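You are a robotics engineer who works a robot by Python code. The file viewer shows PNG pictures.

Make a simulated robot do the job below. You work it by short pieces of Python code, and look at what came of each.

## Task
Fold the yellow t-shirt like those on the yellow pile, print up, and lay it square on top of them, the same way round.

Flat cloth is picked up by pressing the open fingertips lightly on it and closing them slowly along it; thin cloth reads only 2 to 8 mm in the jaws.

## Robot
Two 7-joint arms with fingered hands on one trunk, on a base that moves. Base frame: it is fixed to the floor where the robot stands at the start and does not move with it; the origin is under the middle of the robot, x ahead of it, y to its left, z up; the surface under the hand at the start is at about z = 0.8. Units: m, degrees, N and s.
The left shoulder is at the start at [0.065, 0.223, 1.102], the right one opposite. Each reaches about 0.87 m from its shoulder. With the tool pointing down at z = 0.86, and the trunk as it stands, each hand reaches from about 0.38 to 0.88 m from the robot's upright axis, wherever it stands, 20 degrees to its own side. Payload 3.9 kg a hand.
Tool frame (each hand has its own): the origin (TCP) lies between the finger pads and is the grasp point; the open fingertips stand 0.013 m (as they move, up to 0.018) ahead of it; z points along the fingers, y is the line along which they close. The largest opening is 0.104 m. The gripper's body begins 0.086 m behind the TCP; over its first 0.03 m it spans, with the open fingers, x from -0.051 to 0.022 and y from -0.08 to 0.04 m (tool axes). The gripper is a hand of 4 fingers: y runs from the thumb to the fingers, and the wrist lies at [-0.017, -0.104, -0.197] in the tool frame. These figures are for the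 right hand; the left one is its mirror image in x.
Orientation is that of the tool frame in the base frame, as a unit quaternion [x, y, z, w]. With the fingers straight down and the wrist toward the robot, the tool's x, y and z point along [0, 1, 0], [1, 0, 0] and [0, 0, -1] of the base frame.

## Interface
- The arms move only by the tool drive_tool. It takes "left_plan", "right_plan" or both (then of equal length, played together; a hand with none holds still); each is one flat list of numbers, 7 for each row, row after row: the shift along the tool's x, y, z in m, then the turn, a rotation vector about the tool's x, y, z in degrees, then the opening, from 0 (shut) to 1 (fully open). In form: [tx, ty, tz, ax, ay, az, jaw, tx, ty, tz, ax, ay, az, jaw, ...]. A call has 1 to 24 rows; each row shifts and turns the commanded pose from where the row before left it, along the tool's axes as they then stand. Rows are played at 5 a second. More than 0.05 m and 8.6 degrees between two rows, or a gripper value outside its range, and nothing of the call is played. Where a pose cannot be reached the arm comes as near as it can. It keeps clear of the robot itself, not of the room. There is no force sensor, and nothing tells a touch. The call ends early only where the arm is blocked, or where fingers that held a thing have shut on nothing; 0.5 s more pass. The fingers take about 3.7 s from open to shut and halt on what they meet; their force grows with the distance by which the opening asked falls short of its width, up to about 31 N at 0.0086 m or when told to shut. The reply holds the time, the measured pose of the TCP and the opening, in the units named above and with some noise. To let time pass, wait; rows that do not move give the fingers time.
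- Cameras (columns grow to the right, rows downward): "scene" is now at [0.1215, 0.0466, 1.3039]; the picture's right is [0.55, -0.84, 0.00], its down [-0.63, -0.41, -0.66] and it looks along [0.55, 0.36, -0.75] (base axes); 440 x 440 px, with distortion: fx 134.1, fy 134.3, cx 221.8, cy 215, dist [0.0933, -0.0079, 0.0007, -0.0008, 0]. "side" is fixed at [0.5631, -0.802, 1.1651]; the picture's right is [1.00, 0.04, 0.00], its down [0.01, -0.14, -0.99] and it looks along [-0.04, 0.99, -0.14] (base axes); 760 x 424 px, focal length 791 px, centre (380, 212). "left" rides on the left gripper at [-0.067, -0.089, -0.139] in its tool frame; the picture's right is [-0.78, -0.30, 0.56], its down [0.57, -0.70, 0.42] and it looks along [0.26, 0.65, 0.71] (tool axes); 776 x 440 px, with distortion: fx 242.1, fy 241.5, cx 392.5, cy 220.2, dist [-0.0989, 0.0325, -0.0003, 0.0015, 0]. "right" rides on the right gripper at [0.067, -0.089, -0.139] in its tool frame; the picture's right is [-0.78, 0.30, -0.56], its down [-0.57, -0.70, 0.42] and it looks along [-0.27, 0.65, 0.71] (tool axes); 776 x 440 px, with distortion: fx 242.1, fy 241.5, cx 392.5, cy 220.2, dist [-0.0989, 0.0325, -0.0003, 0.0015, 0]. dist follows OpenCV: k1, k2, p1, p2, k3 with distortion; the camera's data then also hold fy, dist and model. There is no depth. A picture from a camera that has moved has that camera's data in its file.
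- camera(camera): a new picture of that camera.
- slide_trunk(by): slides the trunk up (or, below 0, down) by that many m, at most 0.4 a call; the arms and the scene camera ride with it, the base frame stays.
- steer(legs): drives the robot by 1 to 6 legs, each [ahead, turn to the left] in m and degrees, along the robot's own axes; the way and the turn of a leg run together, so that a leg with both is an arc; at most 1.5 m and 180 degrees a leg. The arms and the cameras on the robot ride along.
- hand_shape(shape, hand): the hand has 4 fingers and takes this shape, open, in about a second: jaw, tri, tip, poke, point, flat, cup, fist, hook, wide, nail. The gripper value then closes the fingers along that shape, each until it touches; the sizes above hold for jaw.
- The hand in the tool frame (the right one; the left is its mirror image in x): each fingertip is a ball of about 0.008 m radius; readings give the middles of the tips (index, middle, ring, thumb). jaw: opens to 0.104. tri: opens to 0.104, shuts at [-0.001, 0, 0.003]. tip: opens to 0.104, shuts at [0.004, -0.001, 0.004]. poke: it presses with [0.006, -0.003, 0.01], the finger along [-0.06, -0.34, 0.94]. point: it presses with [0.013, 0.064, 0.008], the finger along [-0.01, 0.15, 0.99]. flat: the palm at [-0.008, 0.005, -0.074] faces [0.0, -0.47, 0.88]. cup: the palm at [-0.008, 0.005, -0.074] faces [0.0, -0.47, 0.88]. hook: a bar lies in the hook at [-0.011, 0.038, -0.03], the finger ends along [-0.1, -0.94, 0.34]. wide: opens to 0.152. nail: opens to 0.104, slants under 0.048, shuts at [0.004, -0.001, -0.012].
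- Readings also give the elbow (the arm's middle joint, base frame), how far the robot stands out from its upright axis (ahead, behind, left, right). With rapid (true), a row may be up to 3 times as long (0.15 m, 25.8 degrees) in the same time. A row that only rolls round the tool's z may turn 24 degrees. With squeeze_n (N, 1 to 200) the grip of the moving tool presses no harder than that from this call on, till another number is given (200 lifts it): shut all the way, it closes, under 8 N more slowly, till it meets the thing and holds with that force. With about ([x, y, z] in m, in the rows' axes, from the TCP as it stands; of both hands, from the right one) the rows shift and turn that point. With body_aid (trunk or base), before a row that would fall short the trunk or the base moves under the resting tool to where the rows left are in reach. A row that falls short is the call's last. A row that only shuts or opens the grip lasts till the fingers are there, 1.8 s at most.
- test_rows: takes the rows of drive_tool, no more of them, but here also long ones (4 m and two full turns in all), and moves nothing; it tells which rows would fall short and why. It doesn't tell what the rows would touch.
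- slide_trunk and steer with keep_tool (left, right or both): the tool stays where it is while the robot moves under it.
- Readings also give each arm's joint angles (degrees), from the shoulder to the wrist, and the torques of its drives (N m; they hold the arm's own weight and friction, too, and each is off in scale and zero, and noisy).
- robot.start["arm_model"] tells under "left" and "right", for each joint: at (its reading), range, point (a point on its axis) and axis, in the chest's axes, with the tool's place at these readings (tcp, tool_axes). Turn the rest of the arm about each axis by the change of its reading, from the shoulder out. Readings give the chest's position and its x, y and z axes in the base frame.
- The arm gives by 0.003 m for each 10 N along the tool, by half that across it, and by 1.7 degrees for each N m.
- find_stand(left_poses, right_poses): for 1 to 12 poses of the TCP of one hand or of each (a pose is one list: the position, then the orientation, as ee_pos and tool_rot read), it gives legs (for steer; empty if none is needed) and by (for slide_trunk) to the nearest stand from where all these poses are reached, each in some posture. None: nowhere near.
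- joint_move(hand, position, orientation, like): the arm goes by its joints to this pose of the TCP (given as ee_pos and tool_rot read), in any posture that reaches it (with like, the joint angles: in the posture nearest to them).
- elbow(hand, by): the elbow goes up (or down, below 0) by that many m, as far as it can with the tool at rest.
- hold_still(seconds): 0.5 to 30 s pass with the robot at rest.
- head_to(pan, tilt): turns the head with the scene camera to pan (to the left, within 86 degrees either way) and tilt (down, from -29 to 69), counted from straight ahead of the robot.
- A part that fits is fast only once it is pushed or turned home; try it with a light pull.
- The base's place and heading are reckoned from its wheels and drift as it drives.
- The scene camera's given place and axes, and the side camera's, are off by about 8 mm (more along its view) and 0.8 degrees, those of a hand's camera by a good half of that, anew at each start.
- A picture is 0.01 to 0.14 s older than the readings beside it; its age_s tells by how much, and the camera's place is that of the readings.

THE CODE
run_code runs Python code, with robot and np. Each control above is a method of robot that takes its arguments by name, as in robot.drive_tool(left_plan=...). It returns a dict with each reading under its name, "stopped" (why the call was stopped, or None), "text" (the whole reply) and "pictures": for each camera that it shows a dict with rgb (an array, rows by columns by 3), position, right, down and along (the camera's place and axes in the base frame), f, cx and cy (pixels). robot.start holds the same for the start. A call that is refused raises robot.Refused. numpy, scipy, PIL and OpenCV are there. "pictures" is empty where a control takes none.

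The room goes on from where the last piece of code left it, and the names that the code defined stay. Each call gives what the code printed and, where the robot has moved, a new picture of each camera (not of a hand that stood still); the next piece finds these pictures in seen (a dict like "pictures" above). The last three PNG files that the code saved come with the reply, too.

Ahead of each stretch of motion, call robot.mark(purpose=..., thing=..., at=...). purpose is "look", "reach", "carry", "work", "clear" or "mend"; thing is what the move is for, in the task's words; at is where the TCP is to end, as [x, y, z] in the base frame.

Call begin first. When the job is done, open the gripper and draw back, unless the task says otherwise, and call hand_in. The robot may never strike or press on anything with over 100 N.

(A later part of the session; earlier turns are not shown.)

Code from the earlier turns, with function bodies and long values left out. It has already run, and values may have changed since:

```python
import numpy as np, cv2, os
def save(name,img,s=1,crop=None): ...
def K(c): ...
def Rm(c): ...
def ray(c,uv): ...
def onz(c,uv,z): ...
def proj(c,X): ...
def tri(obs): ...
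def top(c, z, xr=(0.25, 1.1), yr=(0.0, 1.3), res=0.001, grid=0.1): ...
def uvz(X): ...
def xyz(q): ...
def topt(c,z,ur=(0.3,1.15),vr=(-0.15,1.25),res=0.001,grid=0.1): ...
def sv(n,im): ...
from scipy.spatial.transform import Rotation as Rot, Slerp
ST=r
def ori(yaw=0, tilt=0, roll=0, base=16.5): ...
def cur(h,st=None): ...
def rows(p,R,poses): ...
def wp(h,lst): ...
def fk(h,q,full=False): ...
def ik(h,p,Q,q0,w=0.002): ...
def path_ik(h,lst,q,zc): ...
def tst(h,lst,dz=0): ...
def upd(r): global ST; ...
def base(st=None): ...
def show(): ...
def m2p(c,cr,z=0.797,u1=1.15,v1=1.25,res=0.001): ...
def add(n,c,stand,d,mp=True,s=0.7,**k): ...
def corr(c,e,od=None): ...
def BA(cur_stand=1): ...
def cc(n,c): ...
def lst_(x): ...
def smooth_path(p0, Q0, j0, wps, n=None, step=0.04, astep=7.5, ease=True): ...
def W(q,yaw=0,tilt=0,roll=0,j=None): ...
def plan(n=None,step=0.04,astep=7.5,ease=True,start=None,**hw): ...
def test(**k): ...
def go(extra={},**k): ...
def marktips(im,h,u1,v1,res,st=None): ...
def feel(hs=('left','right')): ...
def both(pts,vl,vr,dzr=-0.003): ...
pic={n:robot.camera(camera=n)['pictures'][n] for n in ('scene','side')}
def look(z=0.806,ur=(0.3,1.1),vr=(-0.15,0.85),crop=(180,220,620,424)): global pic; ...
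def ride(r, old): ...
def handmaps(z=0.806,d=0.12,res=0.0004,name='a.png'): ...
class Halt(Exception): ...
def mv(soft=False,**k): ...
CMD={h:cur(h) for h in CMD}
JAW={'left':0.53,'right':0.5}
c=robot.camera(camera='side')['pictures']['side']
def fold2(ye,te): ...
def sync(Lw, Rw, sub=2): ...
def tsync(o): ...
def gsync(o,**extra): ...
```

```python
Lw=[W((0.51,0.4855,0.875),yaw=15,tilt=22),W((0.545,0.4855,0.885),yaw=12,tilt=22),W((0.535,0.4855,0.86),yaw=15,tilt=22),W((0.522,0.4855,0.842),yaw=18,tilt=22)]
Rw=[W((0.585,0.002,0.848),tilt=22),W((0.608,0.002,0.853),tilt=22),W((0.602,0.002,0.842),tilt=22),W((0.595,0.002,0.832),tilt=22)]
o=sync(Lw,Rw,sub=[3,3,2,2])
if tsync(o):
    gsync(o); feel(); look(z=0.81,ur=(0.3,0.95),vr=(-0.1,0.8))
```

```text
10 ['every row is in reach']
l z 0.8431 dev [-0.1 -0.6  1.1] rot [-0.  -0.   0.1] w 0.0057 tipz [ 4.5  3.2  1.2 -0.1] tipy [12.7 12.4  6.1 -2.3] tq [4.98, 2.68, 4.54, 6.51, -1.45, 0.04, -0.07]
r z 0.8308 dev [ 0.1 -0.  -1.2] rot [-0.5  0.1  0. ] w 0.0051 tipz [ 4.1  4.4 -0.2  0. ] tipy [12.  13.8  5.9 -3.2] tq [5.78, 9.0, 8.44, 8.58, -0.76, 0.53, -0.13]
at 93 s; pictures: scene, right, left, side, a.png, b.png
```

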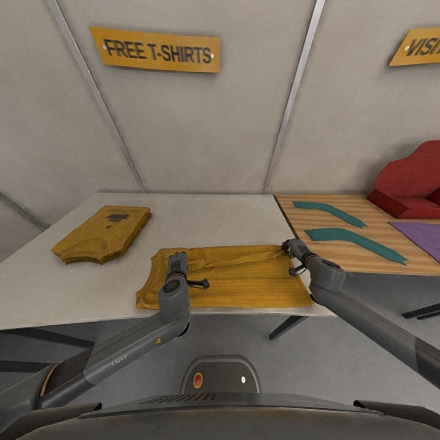

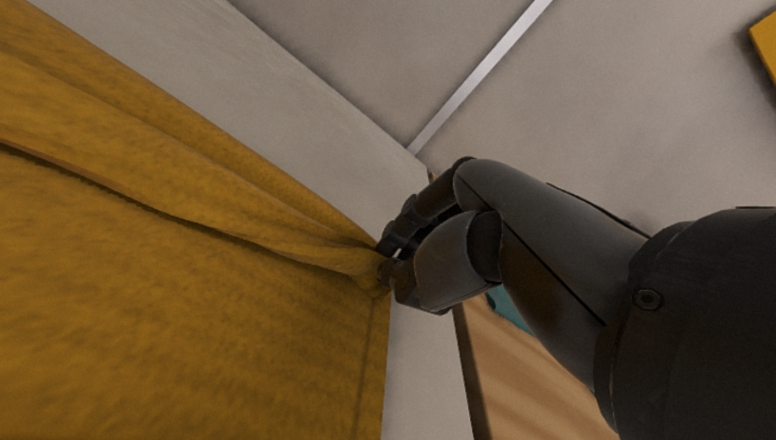

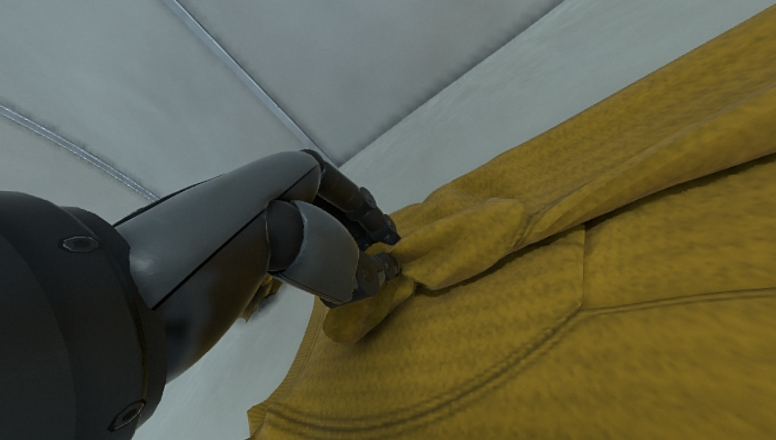

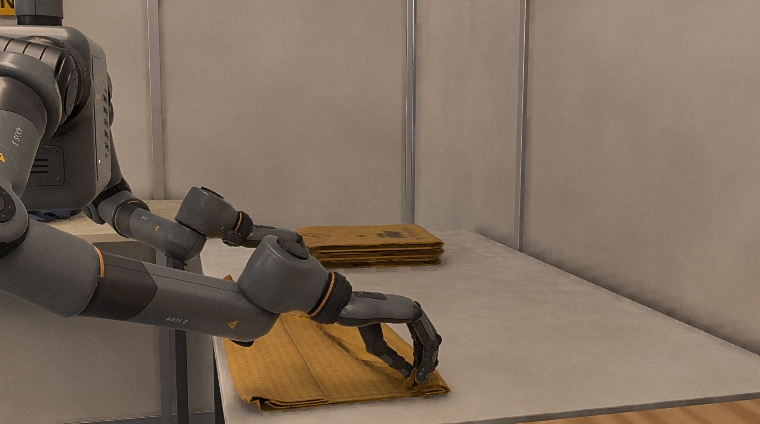

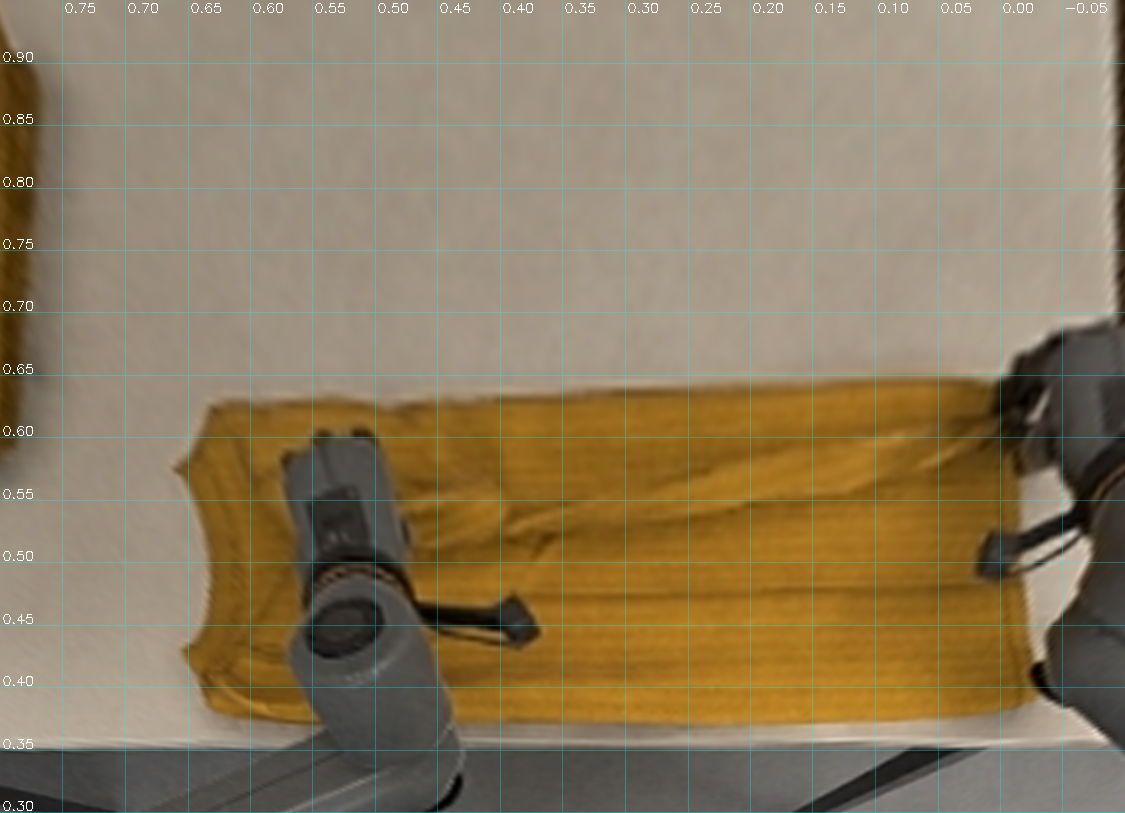

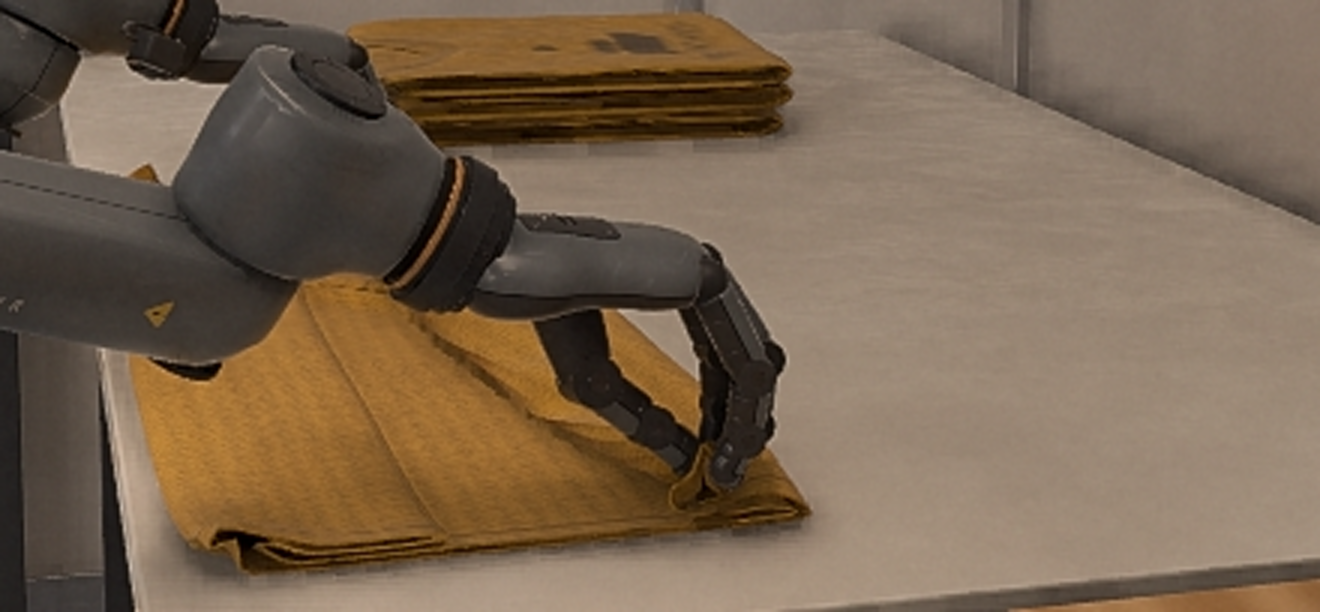

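```python
o=sync([W((0.494,0.4855,0.842),yaw=20,tilt=22)],[W((0.585,0.002,0.832),tilt=22)],sub=3); gsync(o)
robot.mark(purpose="clear",thing="yellow t-shirt, second fold",at=lst_(xyz([0.50,0.44,0.92])))
o=sync([W((0.488,0.484,0.846),yaw=20,tilt=22,j=0.45)],[W((0.578,0.002,0.836),tilt=22,j=0.45)],sub=7); gsync(o); feel()
o=sync([W((0.485,0.48,0.88),yaw=18,tilt=18,j=0.5),W((0.50,0.46,0.93),yaw=12,tilt=10,j=0.55)],[W((0.572,-0.005,0.87),tilt=18,j=0.5),W((0.60,-0.05,0.92),yaw=8,tilt=10,j=0.55)],sub=[3,4])
if tsync(o): gsync(o); feel()
look(z=0.81,ur=(0.3,0.95),vr=(-0.1,0.8))
```

```text
l z 0.8471 dev [ 0.3 -0.2  1.1] rot [ 0.  -0.1  0.1] w 0.0458 tipz [3.9 3.9 0.9 2.9] tipy [ 31.5  31.4  32.1 -30.8] tq [3.7, 2.44, 3.63, 6.58, -1.62, -0.01, -0.05]
r z 0.8345 dev [ 0.1  0.  -1.5] rot [-0.5 -0.  -0. ] w 0.0437 tipz [4.9 4.1 0.4 2.5] tipy [ 30.6  29.9  30.9 -31.7] tq [5.33, 8.63, 7.96, 8.38, -0.66, 0.58, -0.12]
7 ['every row is in reach']
l z 0.9312 dev [ 0.2 -0.4  1.2] rot [-0. -0. -0.] w 0.0554 tipz [3.7 3.5 1.5 3.4] tipy [ 35.9  36.1  36.2 -36.7] tq [5.98, 1.28, 3.87, 6.63, -1.52, 0.41, 0.0]
r z 0.9190 dev [ 0.  -0.7 -1. ] rot [-0.3  0.3 -0.2] w 0.0564 tipz [3.7 4.3 0.4 2.3] tipy [ 36.4  36.   36.9 -37.4] tq [7.47, 11.36, 8.91, 3.14, -0.56, 0.81, -0.1]
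at 102 s; pictures: scene, right, left, side, a.png, b.png
```

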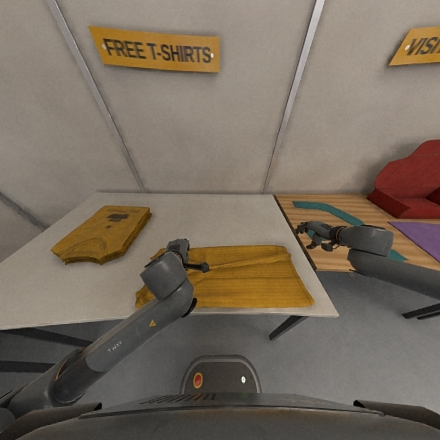

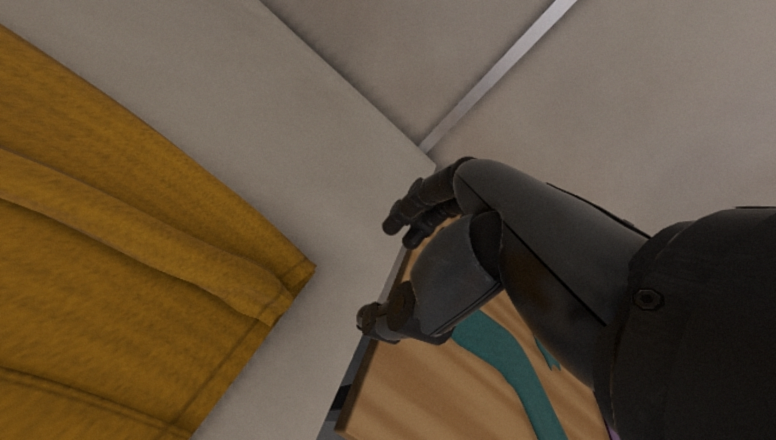

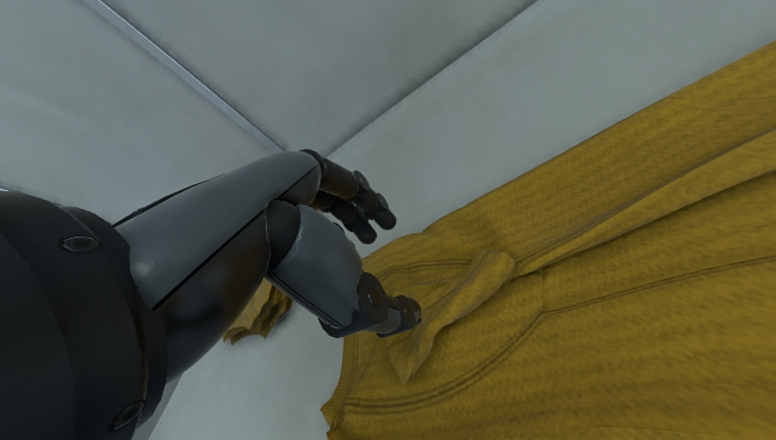

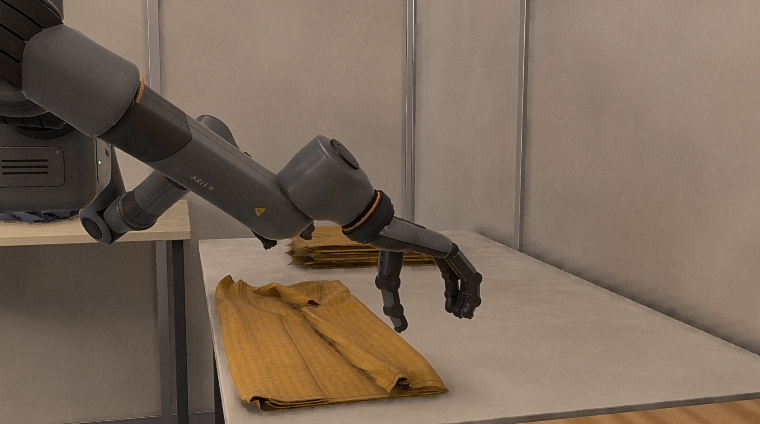

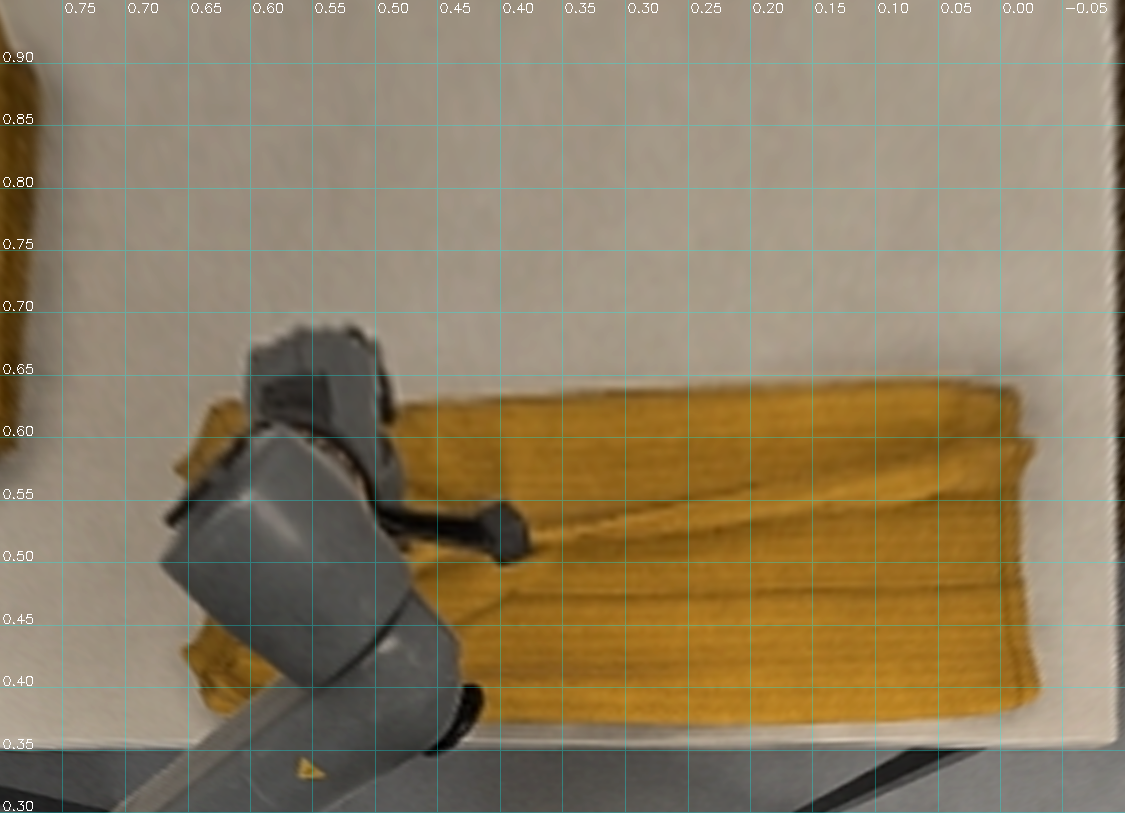

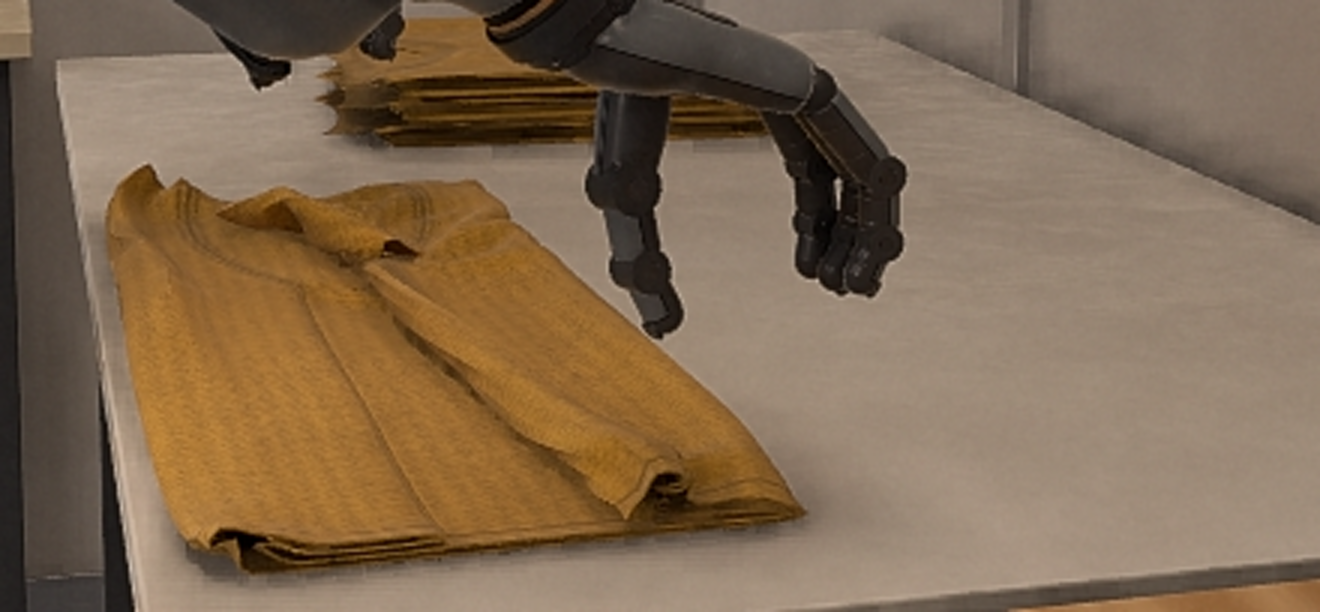

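```python
P4={k:dict(v) for k,v in seen.items()}
save('a.png',P4['left']['rgb'],3.5,(300,170,700,440))
save('b.png',pic['side']['rgb'],6,(210,265,460,415))
a=topt(cc('left',P4['left']),0.818,(0.35,0.7),(0.2,0.7),0.0006,0.05); b=topt(cc('right',P4['right']),0.812,(0.35,0.7),(-0.06,0.35),0.0006,0.05)
sv('c.png',np.hstack([a,b]))
```

```text
at 102 s; pictures: a.png, b.png, c.png
```

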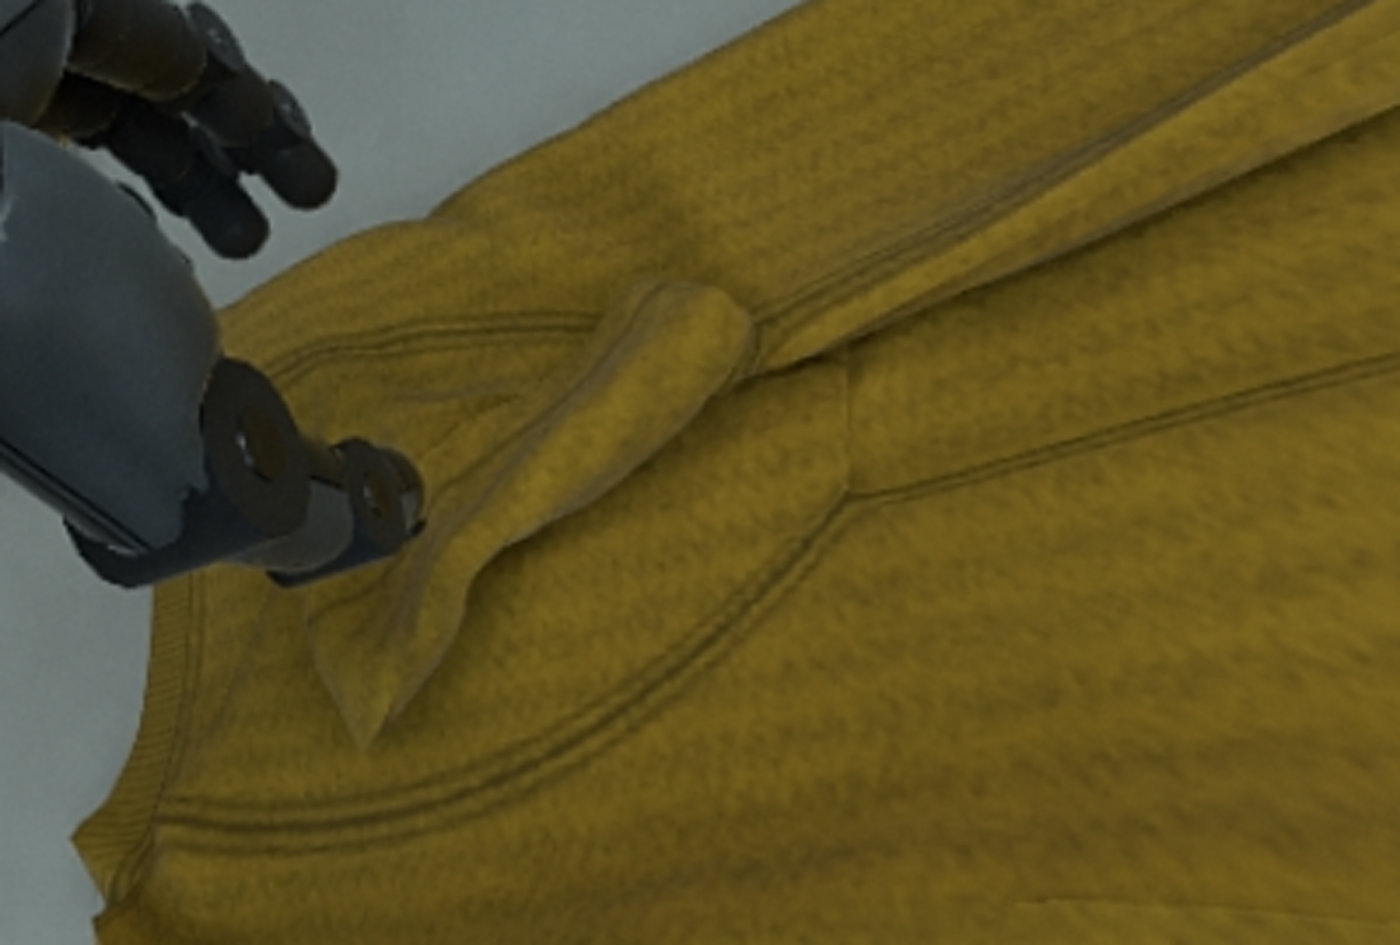

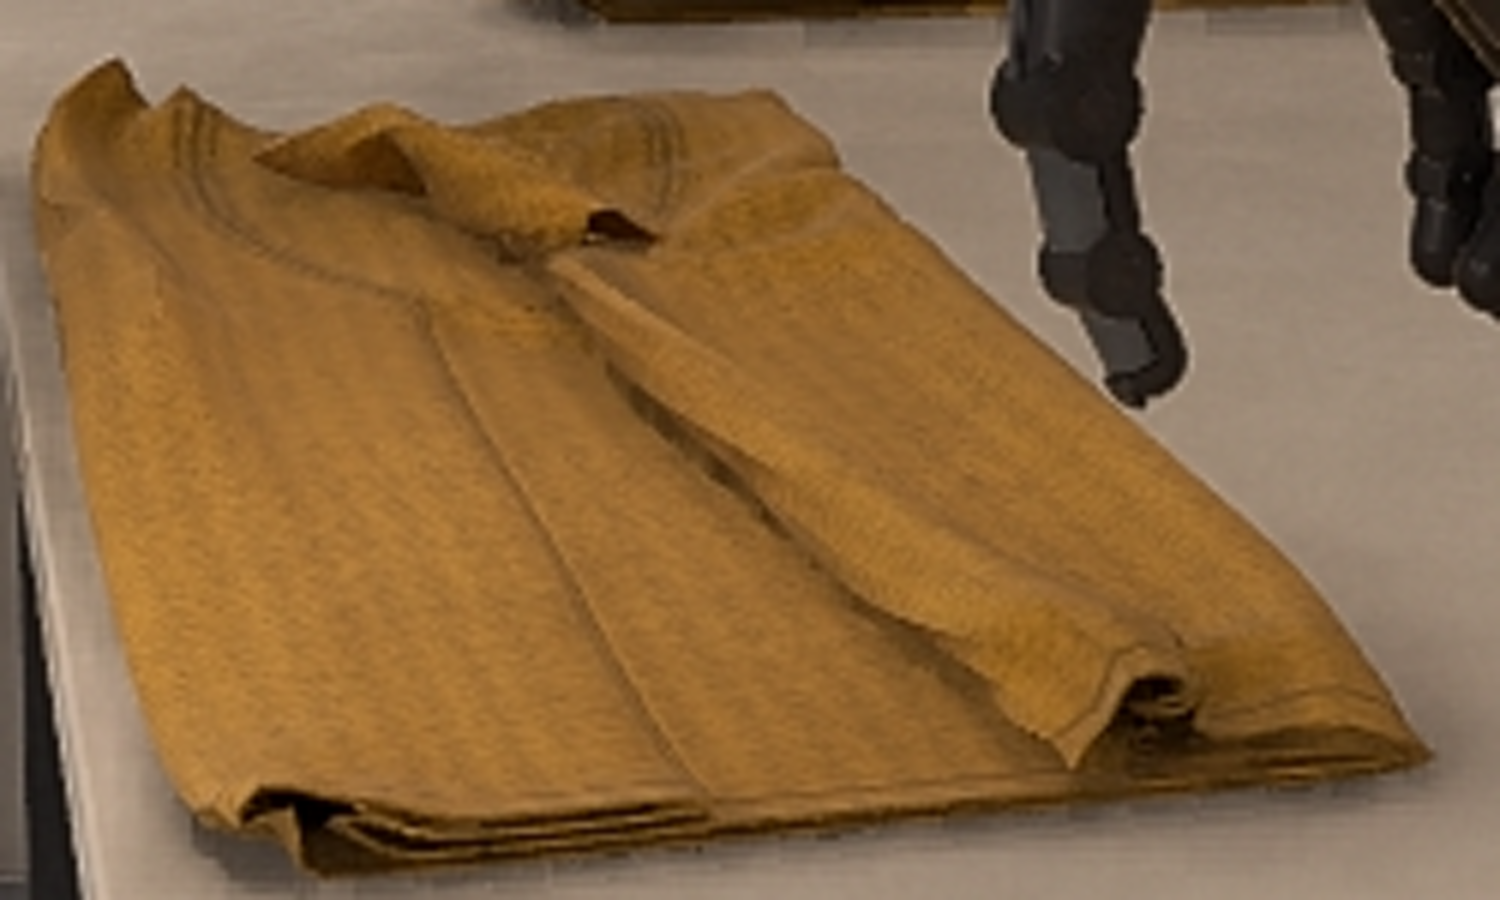

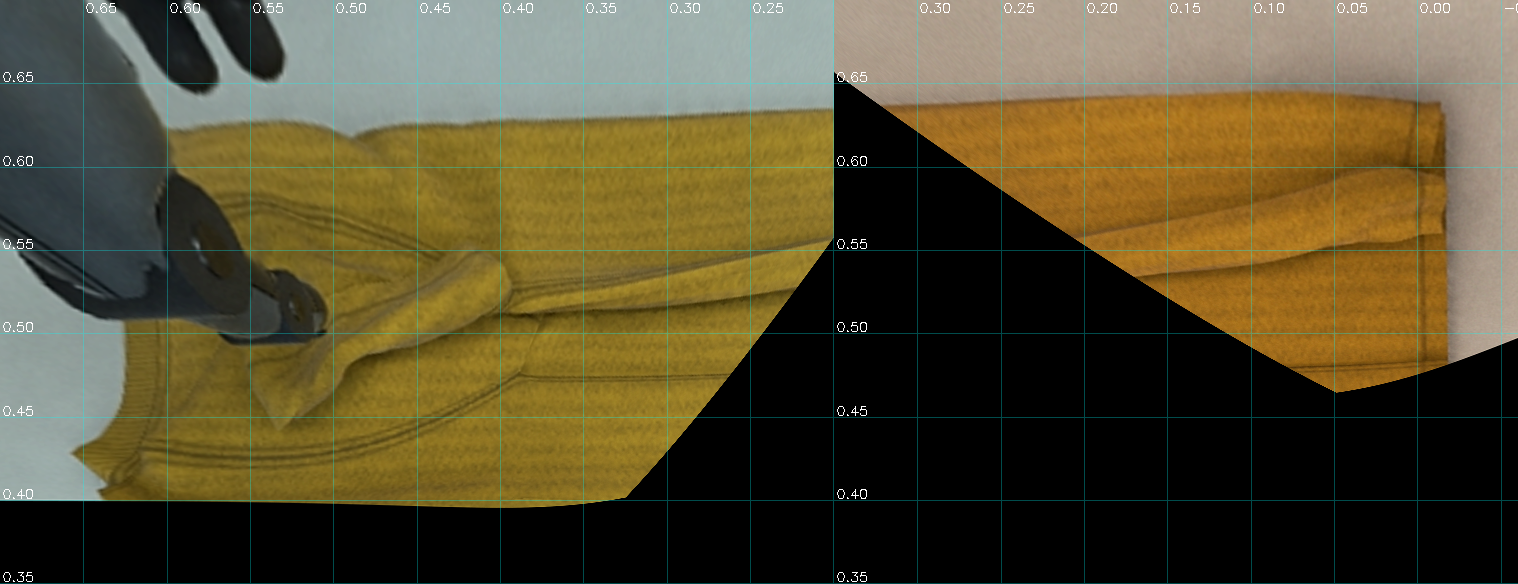

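```python
def emul(w,stand=None,dz=0):
    out=[]
    x,y,hd=ST['robot x, y, heading']; c=np.array(ST['chest position']); c[2]=0
    for p,Q,j in w:
        p=np.array(p)-[0,0,dz]
        if stand is not None:
            M=Rot.from_euler('z',hd-16.5-stand[2],degrees=True); p=M.apply(p-xyz([stand[0],stand[1],0]))+c; Q=M*Q
        out.append((p,Q,0.5 if j is None else j))
    return out
def tl(Lw=None,Rw=None,stand=None,dz=0,tag=''):
    k={}
    if Lw: k['left_plan']=rows(*CMD['left'],emul(Lw,stand,dz))
    if Rw: k['right_plan']=rows(*CMD['right'],emul(Rw,stand,dz))
    t=robot.test_rows(**k); print(tag,[l.split('; another')[0].split('; with body')[0] for l in t['text'].split('\n') if 'fingertips' not in l]); return 'every row' in t['text']
Ls=[W((0.545,0.49,0.87),-65),W((0.545,0.49,0.828),-65),W((0.45,0.445,0.828),-65),W((0.45,0.55,0.87),-80),W((0.445,0.60,0.828),-90),W((0.36,0.60,0.826),-90),W((0.40,0.5,0.9),-90)]
Rs=[W((0.62,0.07,0.87),90),W((0.62,0.07,0.8235),90),W((0.535,0.07,0.8235),90),W((0.56,0.05,0.87),90)]+[W((0.615,0.01,0.87),90)]*3
tl(Ls,Rs,tag='strokes')
def half(yl,yr,tl_=0,tr_=0):
    Lw=[W((0.40,0.3,0.9),yl),W((0.405,0.01,0.87),yl),W((0.405,0.01,0.82),yl)];Rw=[W((0.615,0.01,0.87),yr)]*2+[W((0.615,0.01,0.82),yr)]
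    for s in np.linspace(0,1,7)[1:]:
        a=np.pi*s; v=0.315-0.305*np.cos(a); z=0.82+0.02*s+0.27*np.sin(a)
        Lw.append(W((0.405,v,z),yl,tl_*s)); Rw.append(W((0.615,v,z),yr,tr_*s))
    return Lw,Rw
for dz in (0,-0.08,0.06):
    for yl,yr in ((-90,90),(-70,70)):
        Lw,Rw=half(yl,yr,0,20); tl(Lw,Rw,dz=dz,tag=str((dz,yl,yr)))
```

```text
strokes ['left hand would fall short: row 7 (row 7: joint 4 at its end (1 is at the shoulder); short by 0.05 m and 0.0 degrees']
(0, -90, 90) ["left hand would fall short: row 1, 2, 6, 7, 8, 9 (row 1: the arm would meet the robot's body; short by 0.16 m and 86.0 degrees"]
(0, -70, 70) ["left hand would fall short: row 1, 2, 6, 7, 8, 9 (row 1: the arm would meet the robot's body; short by 0.153 m and 66.0 degrees", 'right hand would fall short: row 9 (row 9: the arm would meet the other arm; short by 0.126 m and 3.0 degrees; the last pose is in reach with the trunk moved by -0.05 m']
(-0.08, -90, 90) ["left hand would fall short: row 1, 2 (row 1: the arm would meet the robot's body; short by 0.17 m and 89.0 degrees"]
(-0.08, -70, 70) ["left hand would fall short: row 1, 2, 6, 7, 8, 9 (row 1: the arm would meet the robot's body; short by 0.166 m and 70.0 degrees"]
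(0.06, -90, 90) ["left hand would fall short: row 1, 2, 6, 7, 8, 9 (row 1: the arm would meet the robot's body; short by 0.162 m and 79.0 degrees", 'right hand would fall short: row 9 (row 9: the arm would meet the other arm; short by 0.066 m and 1.0 degrees; the last pose is in reach with the trunk moved by -0.05 m']
(0.06, -70, 70) ["left hand would fall short: row 1, 6, 7, 8, 9 (row 1: the arm would meet the robot's body; short by 0.138 m and 55.0 degrees", 'right hand would fall short: row 9 (row 9: the arm would meet the other arm; short by 0.076 m and 2.0 degrees; the last pose is in reach with the trunk moved by -0.1 m']
at 102 s; pictures: scene, side
```

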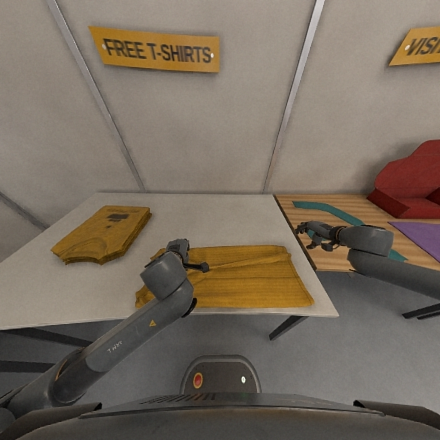

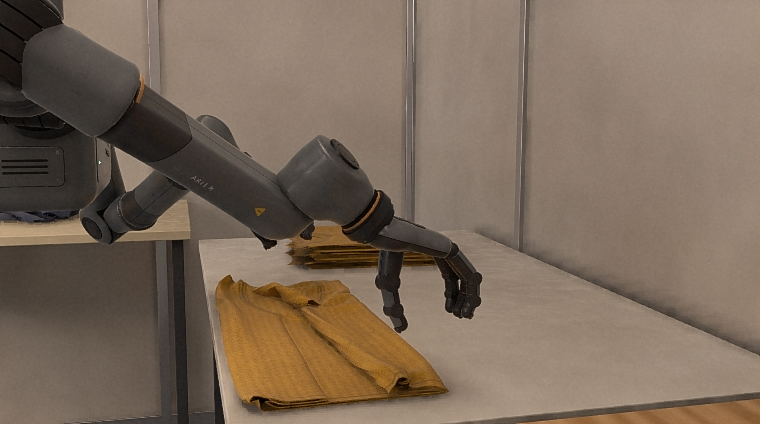

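```python
robot.mark(purpose="mend",thing="yellow t-shirt, smooth the curled cuff and flap edge",at=lst_(xyz([0.45,0.445,0.828])))
A=dict(left=[W((0.548,0.49,0.875),-55,j=0.55),W((0.548,0.49,0.836),-65,j=0.55)],right=[W((0.625,0.06,0.875),80,1.5,j=0.95),W((0.625,0.068,0.835),90,1.5,j=0.95)])
t=test(start=CMD,**A,astep=8,step=0.02)
if 'every row' in t['text']:
    mv(**A,astep=8,step=0.02)
    mv(left=[W((0.545,0.488,0.827),-65)],right=[W((0.622,0.068,0.8245),90,1.5)],n=2); feel()
    handmaps(z=0.818,name='c.png')
    c=robot.camera(camera='side')['pictures']['side']; save('b.png',c['rgb'],5,(210,245,470,415))
```

```text
14 rows: ['every row is in reach']
l z 0.8275 dev [-0.1 -0.4  0.5] rot [-0.1 -0.1 -0.2] w 0.0554 tipz [3.7 3.5 1.5 3.4] tipy [ 35.9  36.1  36.2 -36.7] tq [8.88, 4.82, 6.88, 4.98, -0.72, 0.68, 0.04]
r z 0.8234 dev [ 0.3 -0.1 -1.1] rot [-0.3 -0.3  0.1] w 0.0938 tipz [4.4 3.4 0.3 1.6] tipy [ 53.7  56.7  57.1 -57.4] tq [14.96, 8.73, 9.5, 4.9, 0.11, 0.6, -0.17]
at 106 s; pictures: scene, right, left, side, c.png, b.png
```

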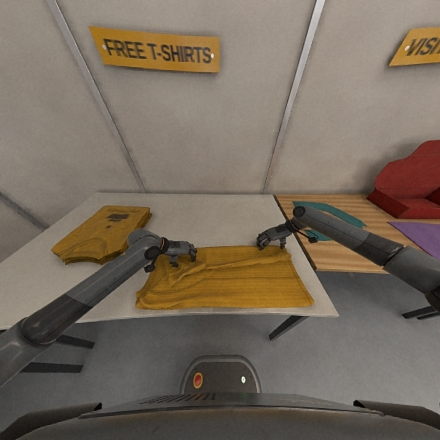

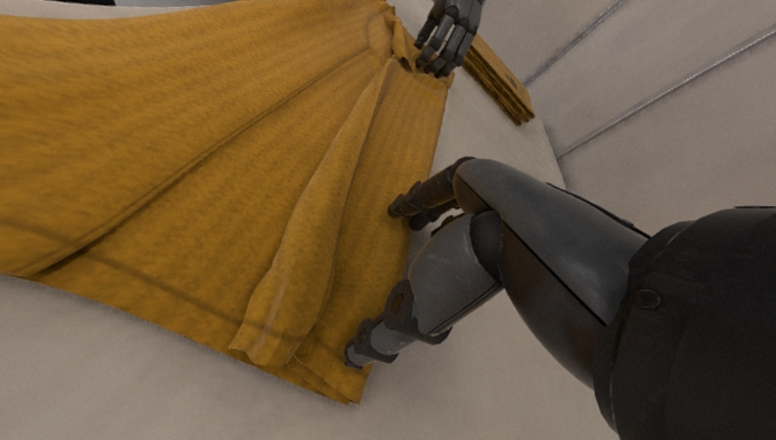

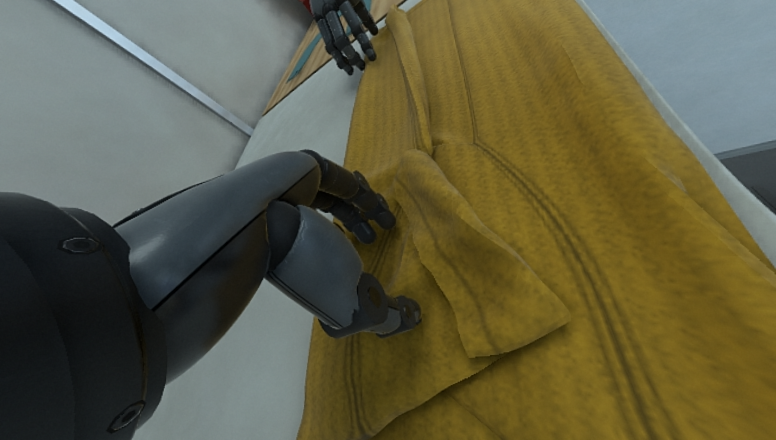

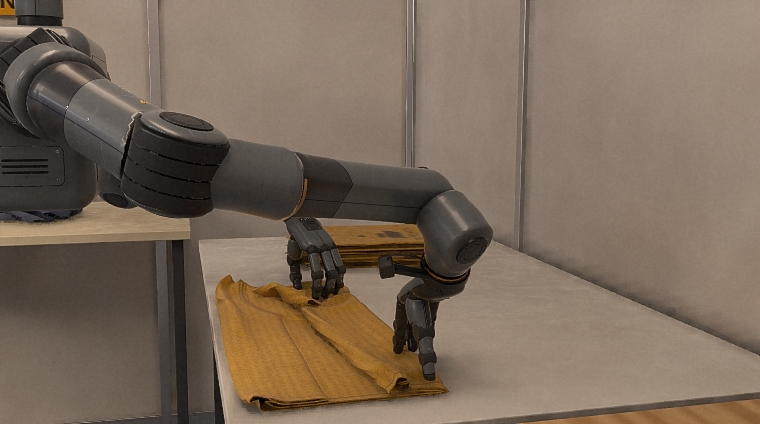

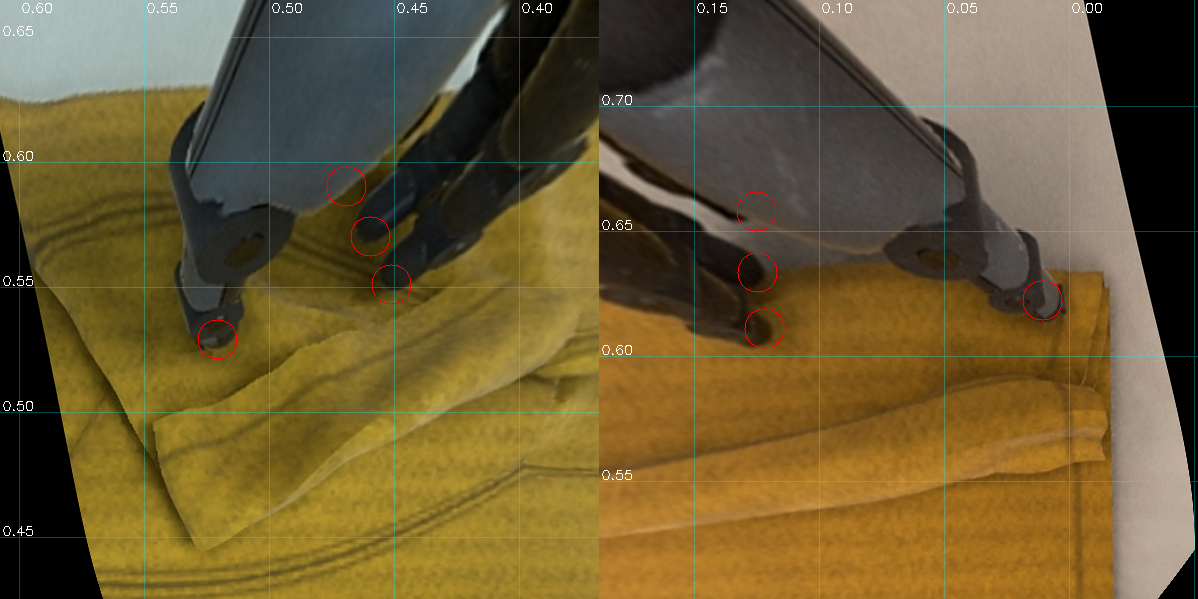

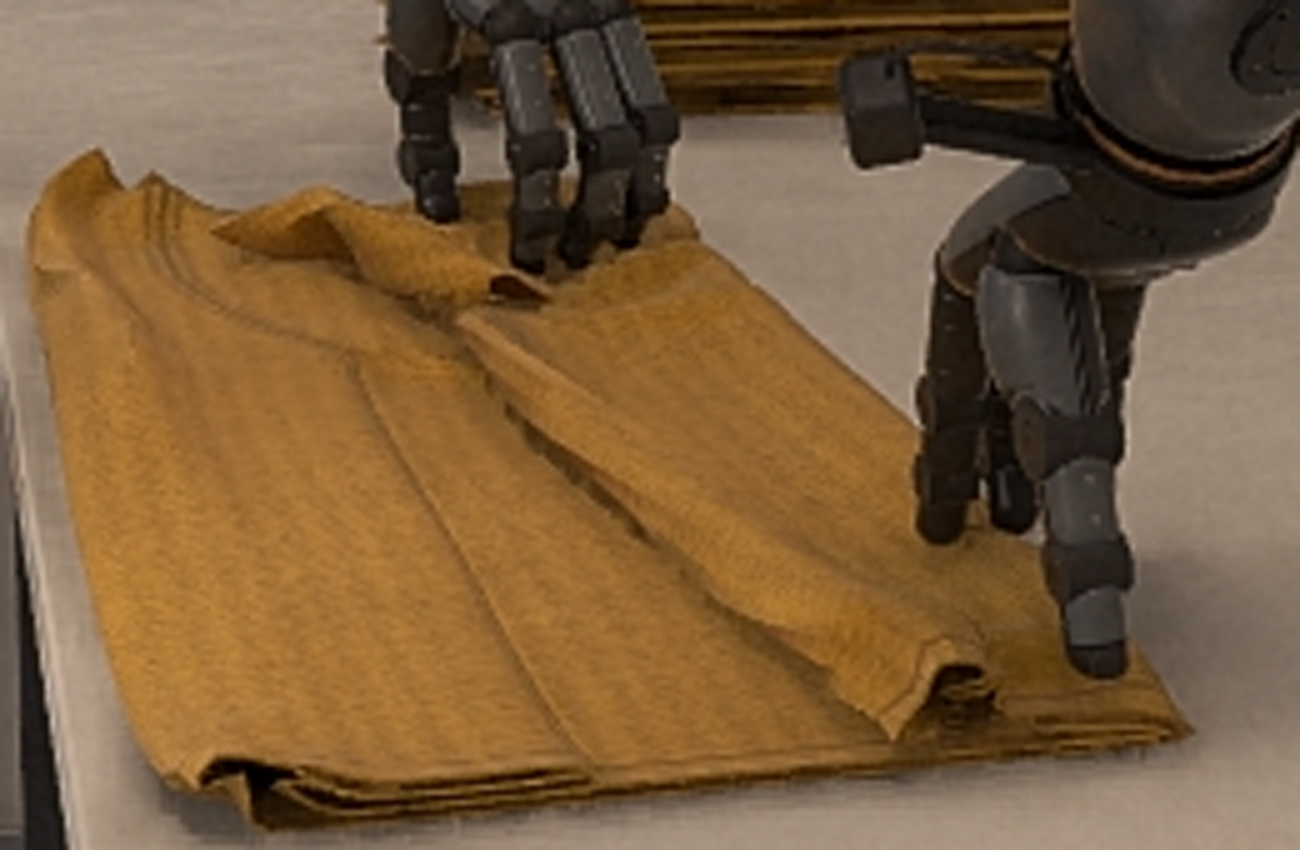

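```python
mv(left=[W((0.455,0.45,0.827),-65)],right=[W((0.535,0.068,0.8235),90,1.5)],n=10); feel()
c=robot.camera(camera='side')['pictures']['side']; save('b.png',c['rgb'],5,(210,245,470,415))
```

```text
l z 0.8283 dev [ 0.4 -0.6  1.3] rot [ 0.   0.  -0.2] w 0.0554 tipz [3.7 3.5 1.5 3.4] tipy [ 35.9  36.1  36.2 -36.7] tq [4.87, 4.01, 5.94, 6.09, -0.63, 0.53, -0.01]
r z 0.8223 dev [ 0.5  0.1 -1.2] rot [-0.2 -0.4  0.1] w 0.0941 tipz [3.5 3.4 0.3 1.6] tipy [ 55.3  56.7  57.1 -57.4] tq [11.14, 9.47, 9.43, 4.45, 0.23, 0.59, -0.16]
at 109 s; pictures: scene, right, left, side, b.png
```

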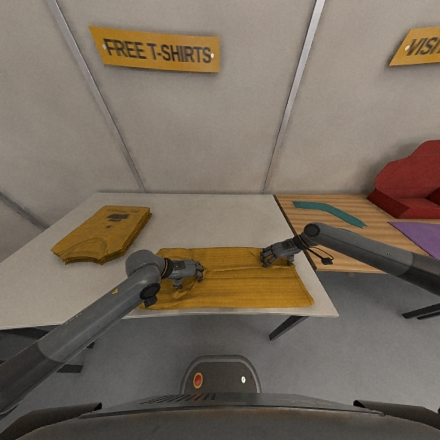

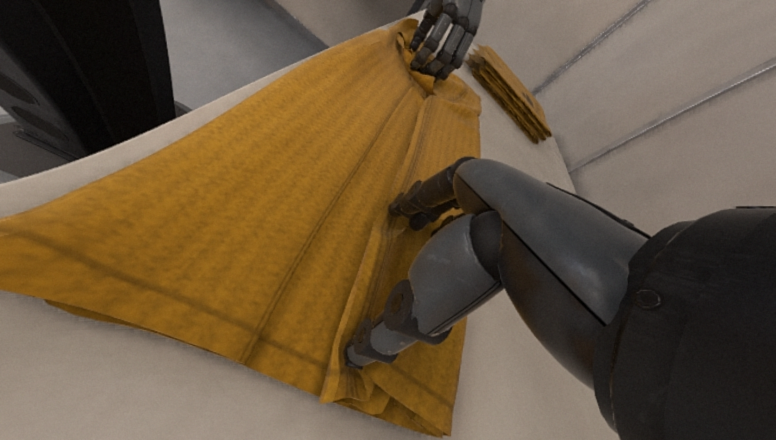

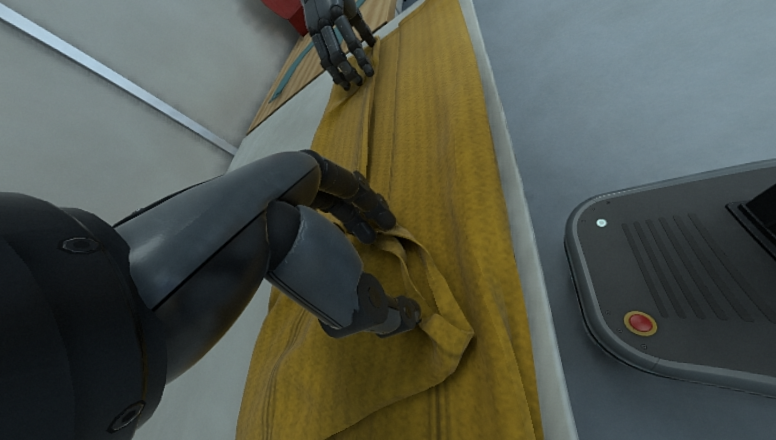

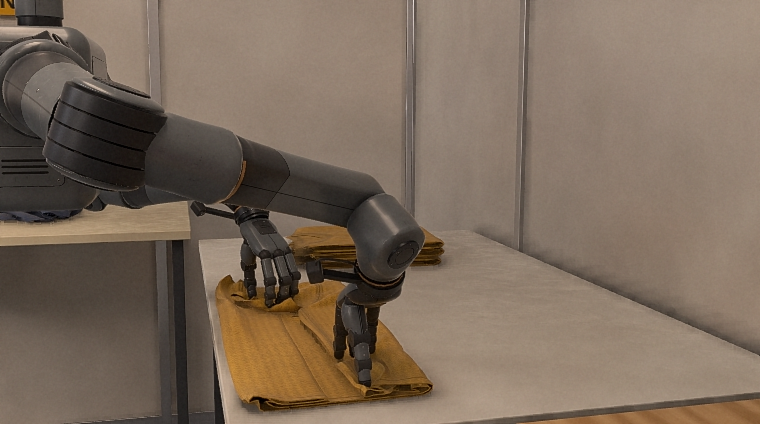

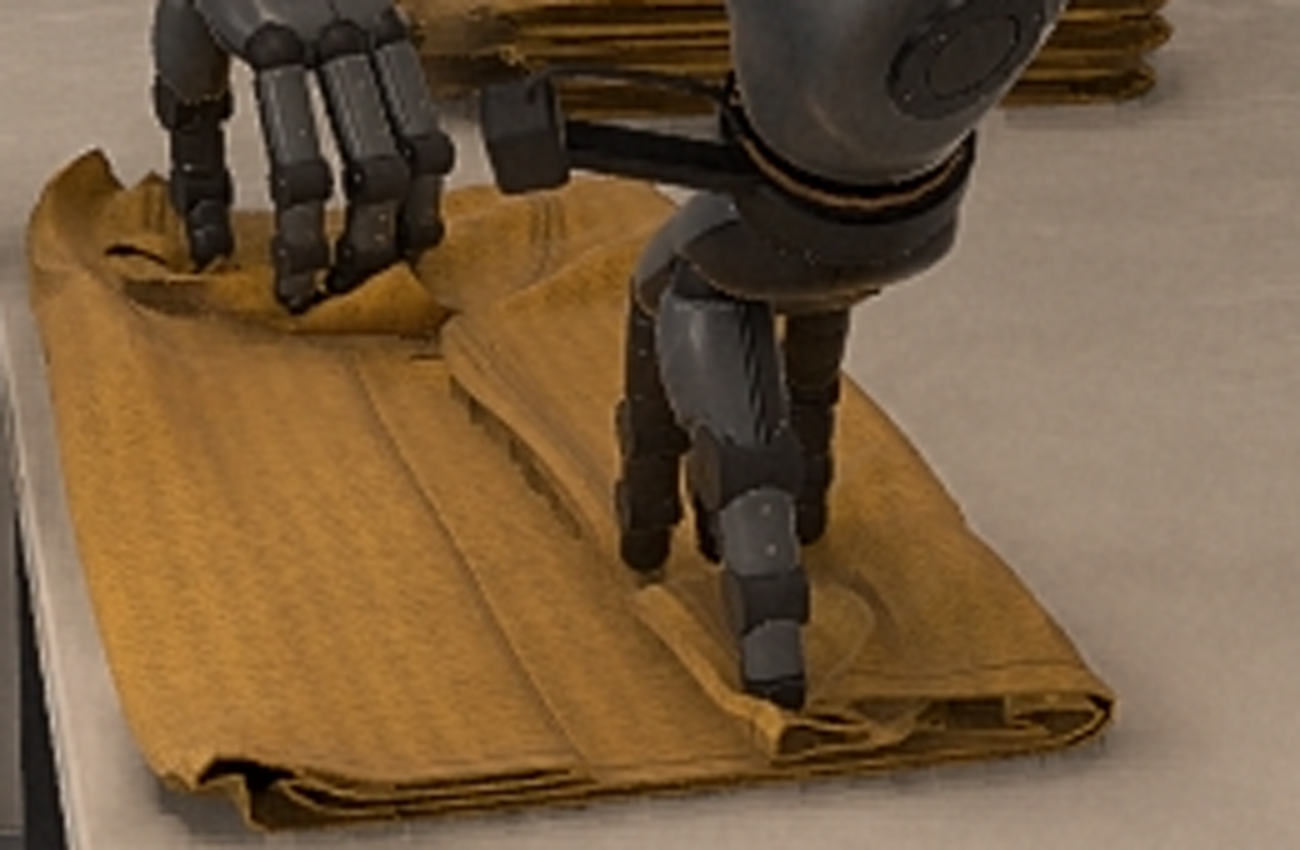

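```python
look(z=0.81,ur=(0.3,0.75),vr=(-0.1,0.8),crop=(200,240,480,424))
handmaps(z=0.815,d=0.15,res=0.0005,name='c.png')
```

```text
at 109 s; pictures: a.png, b.png, c.png
```

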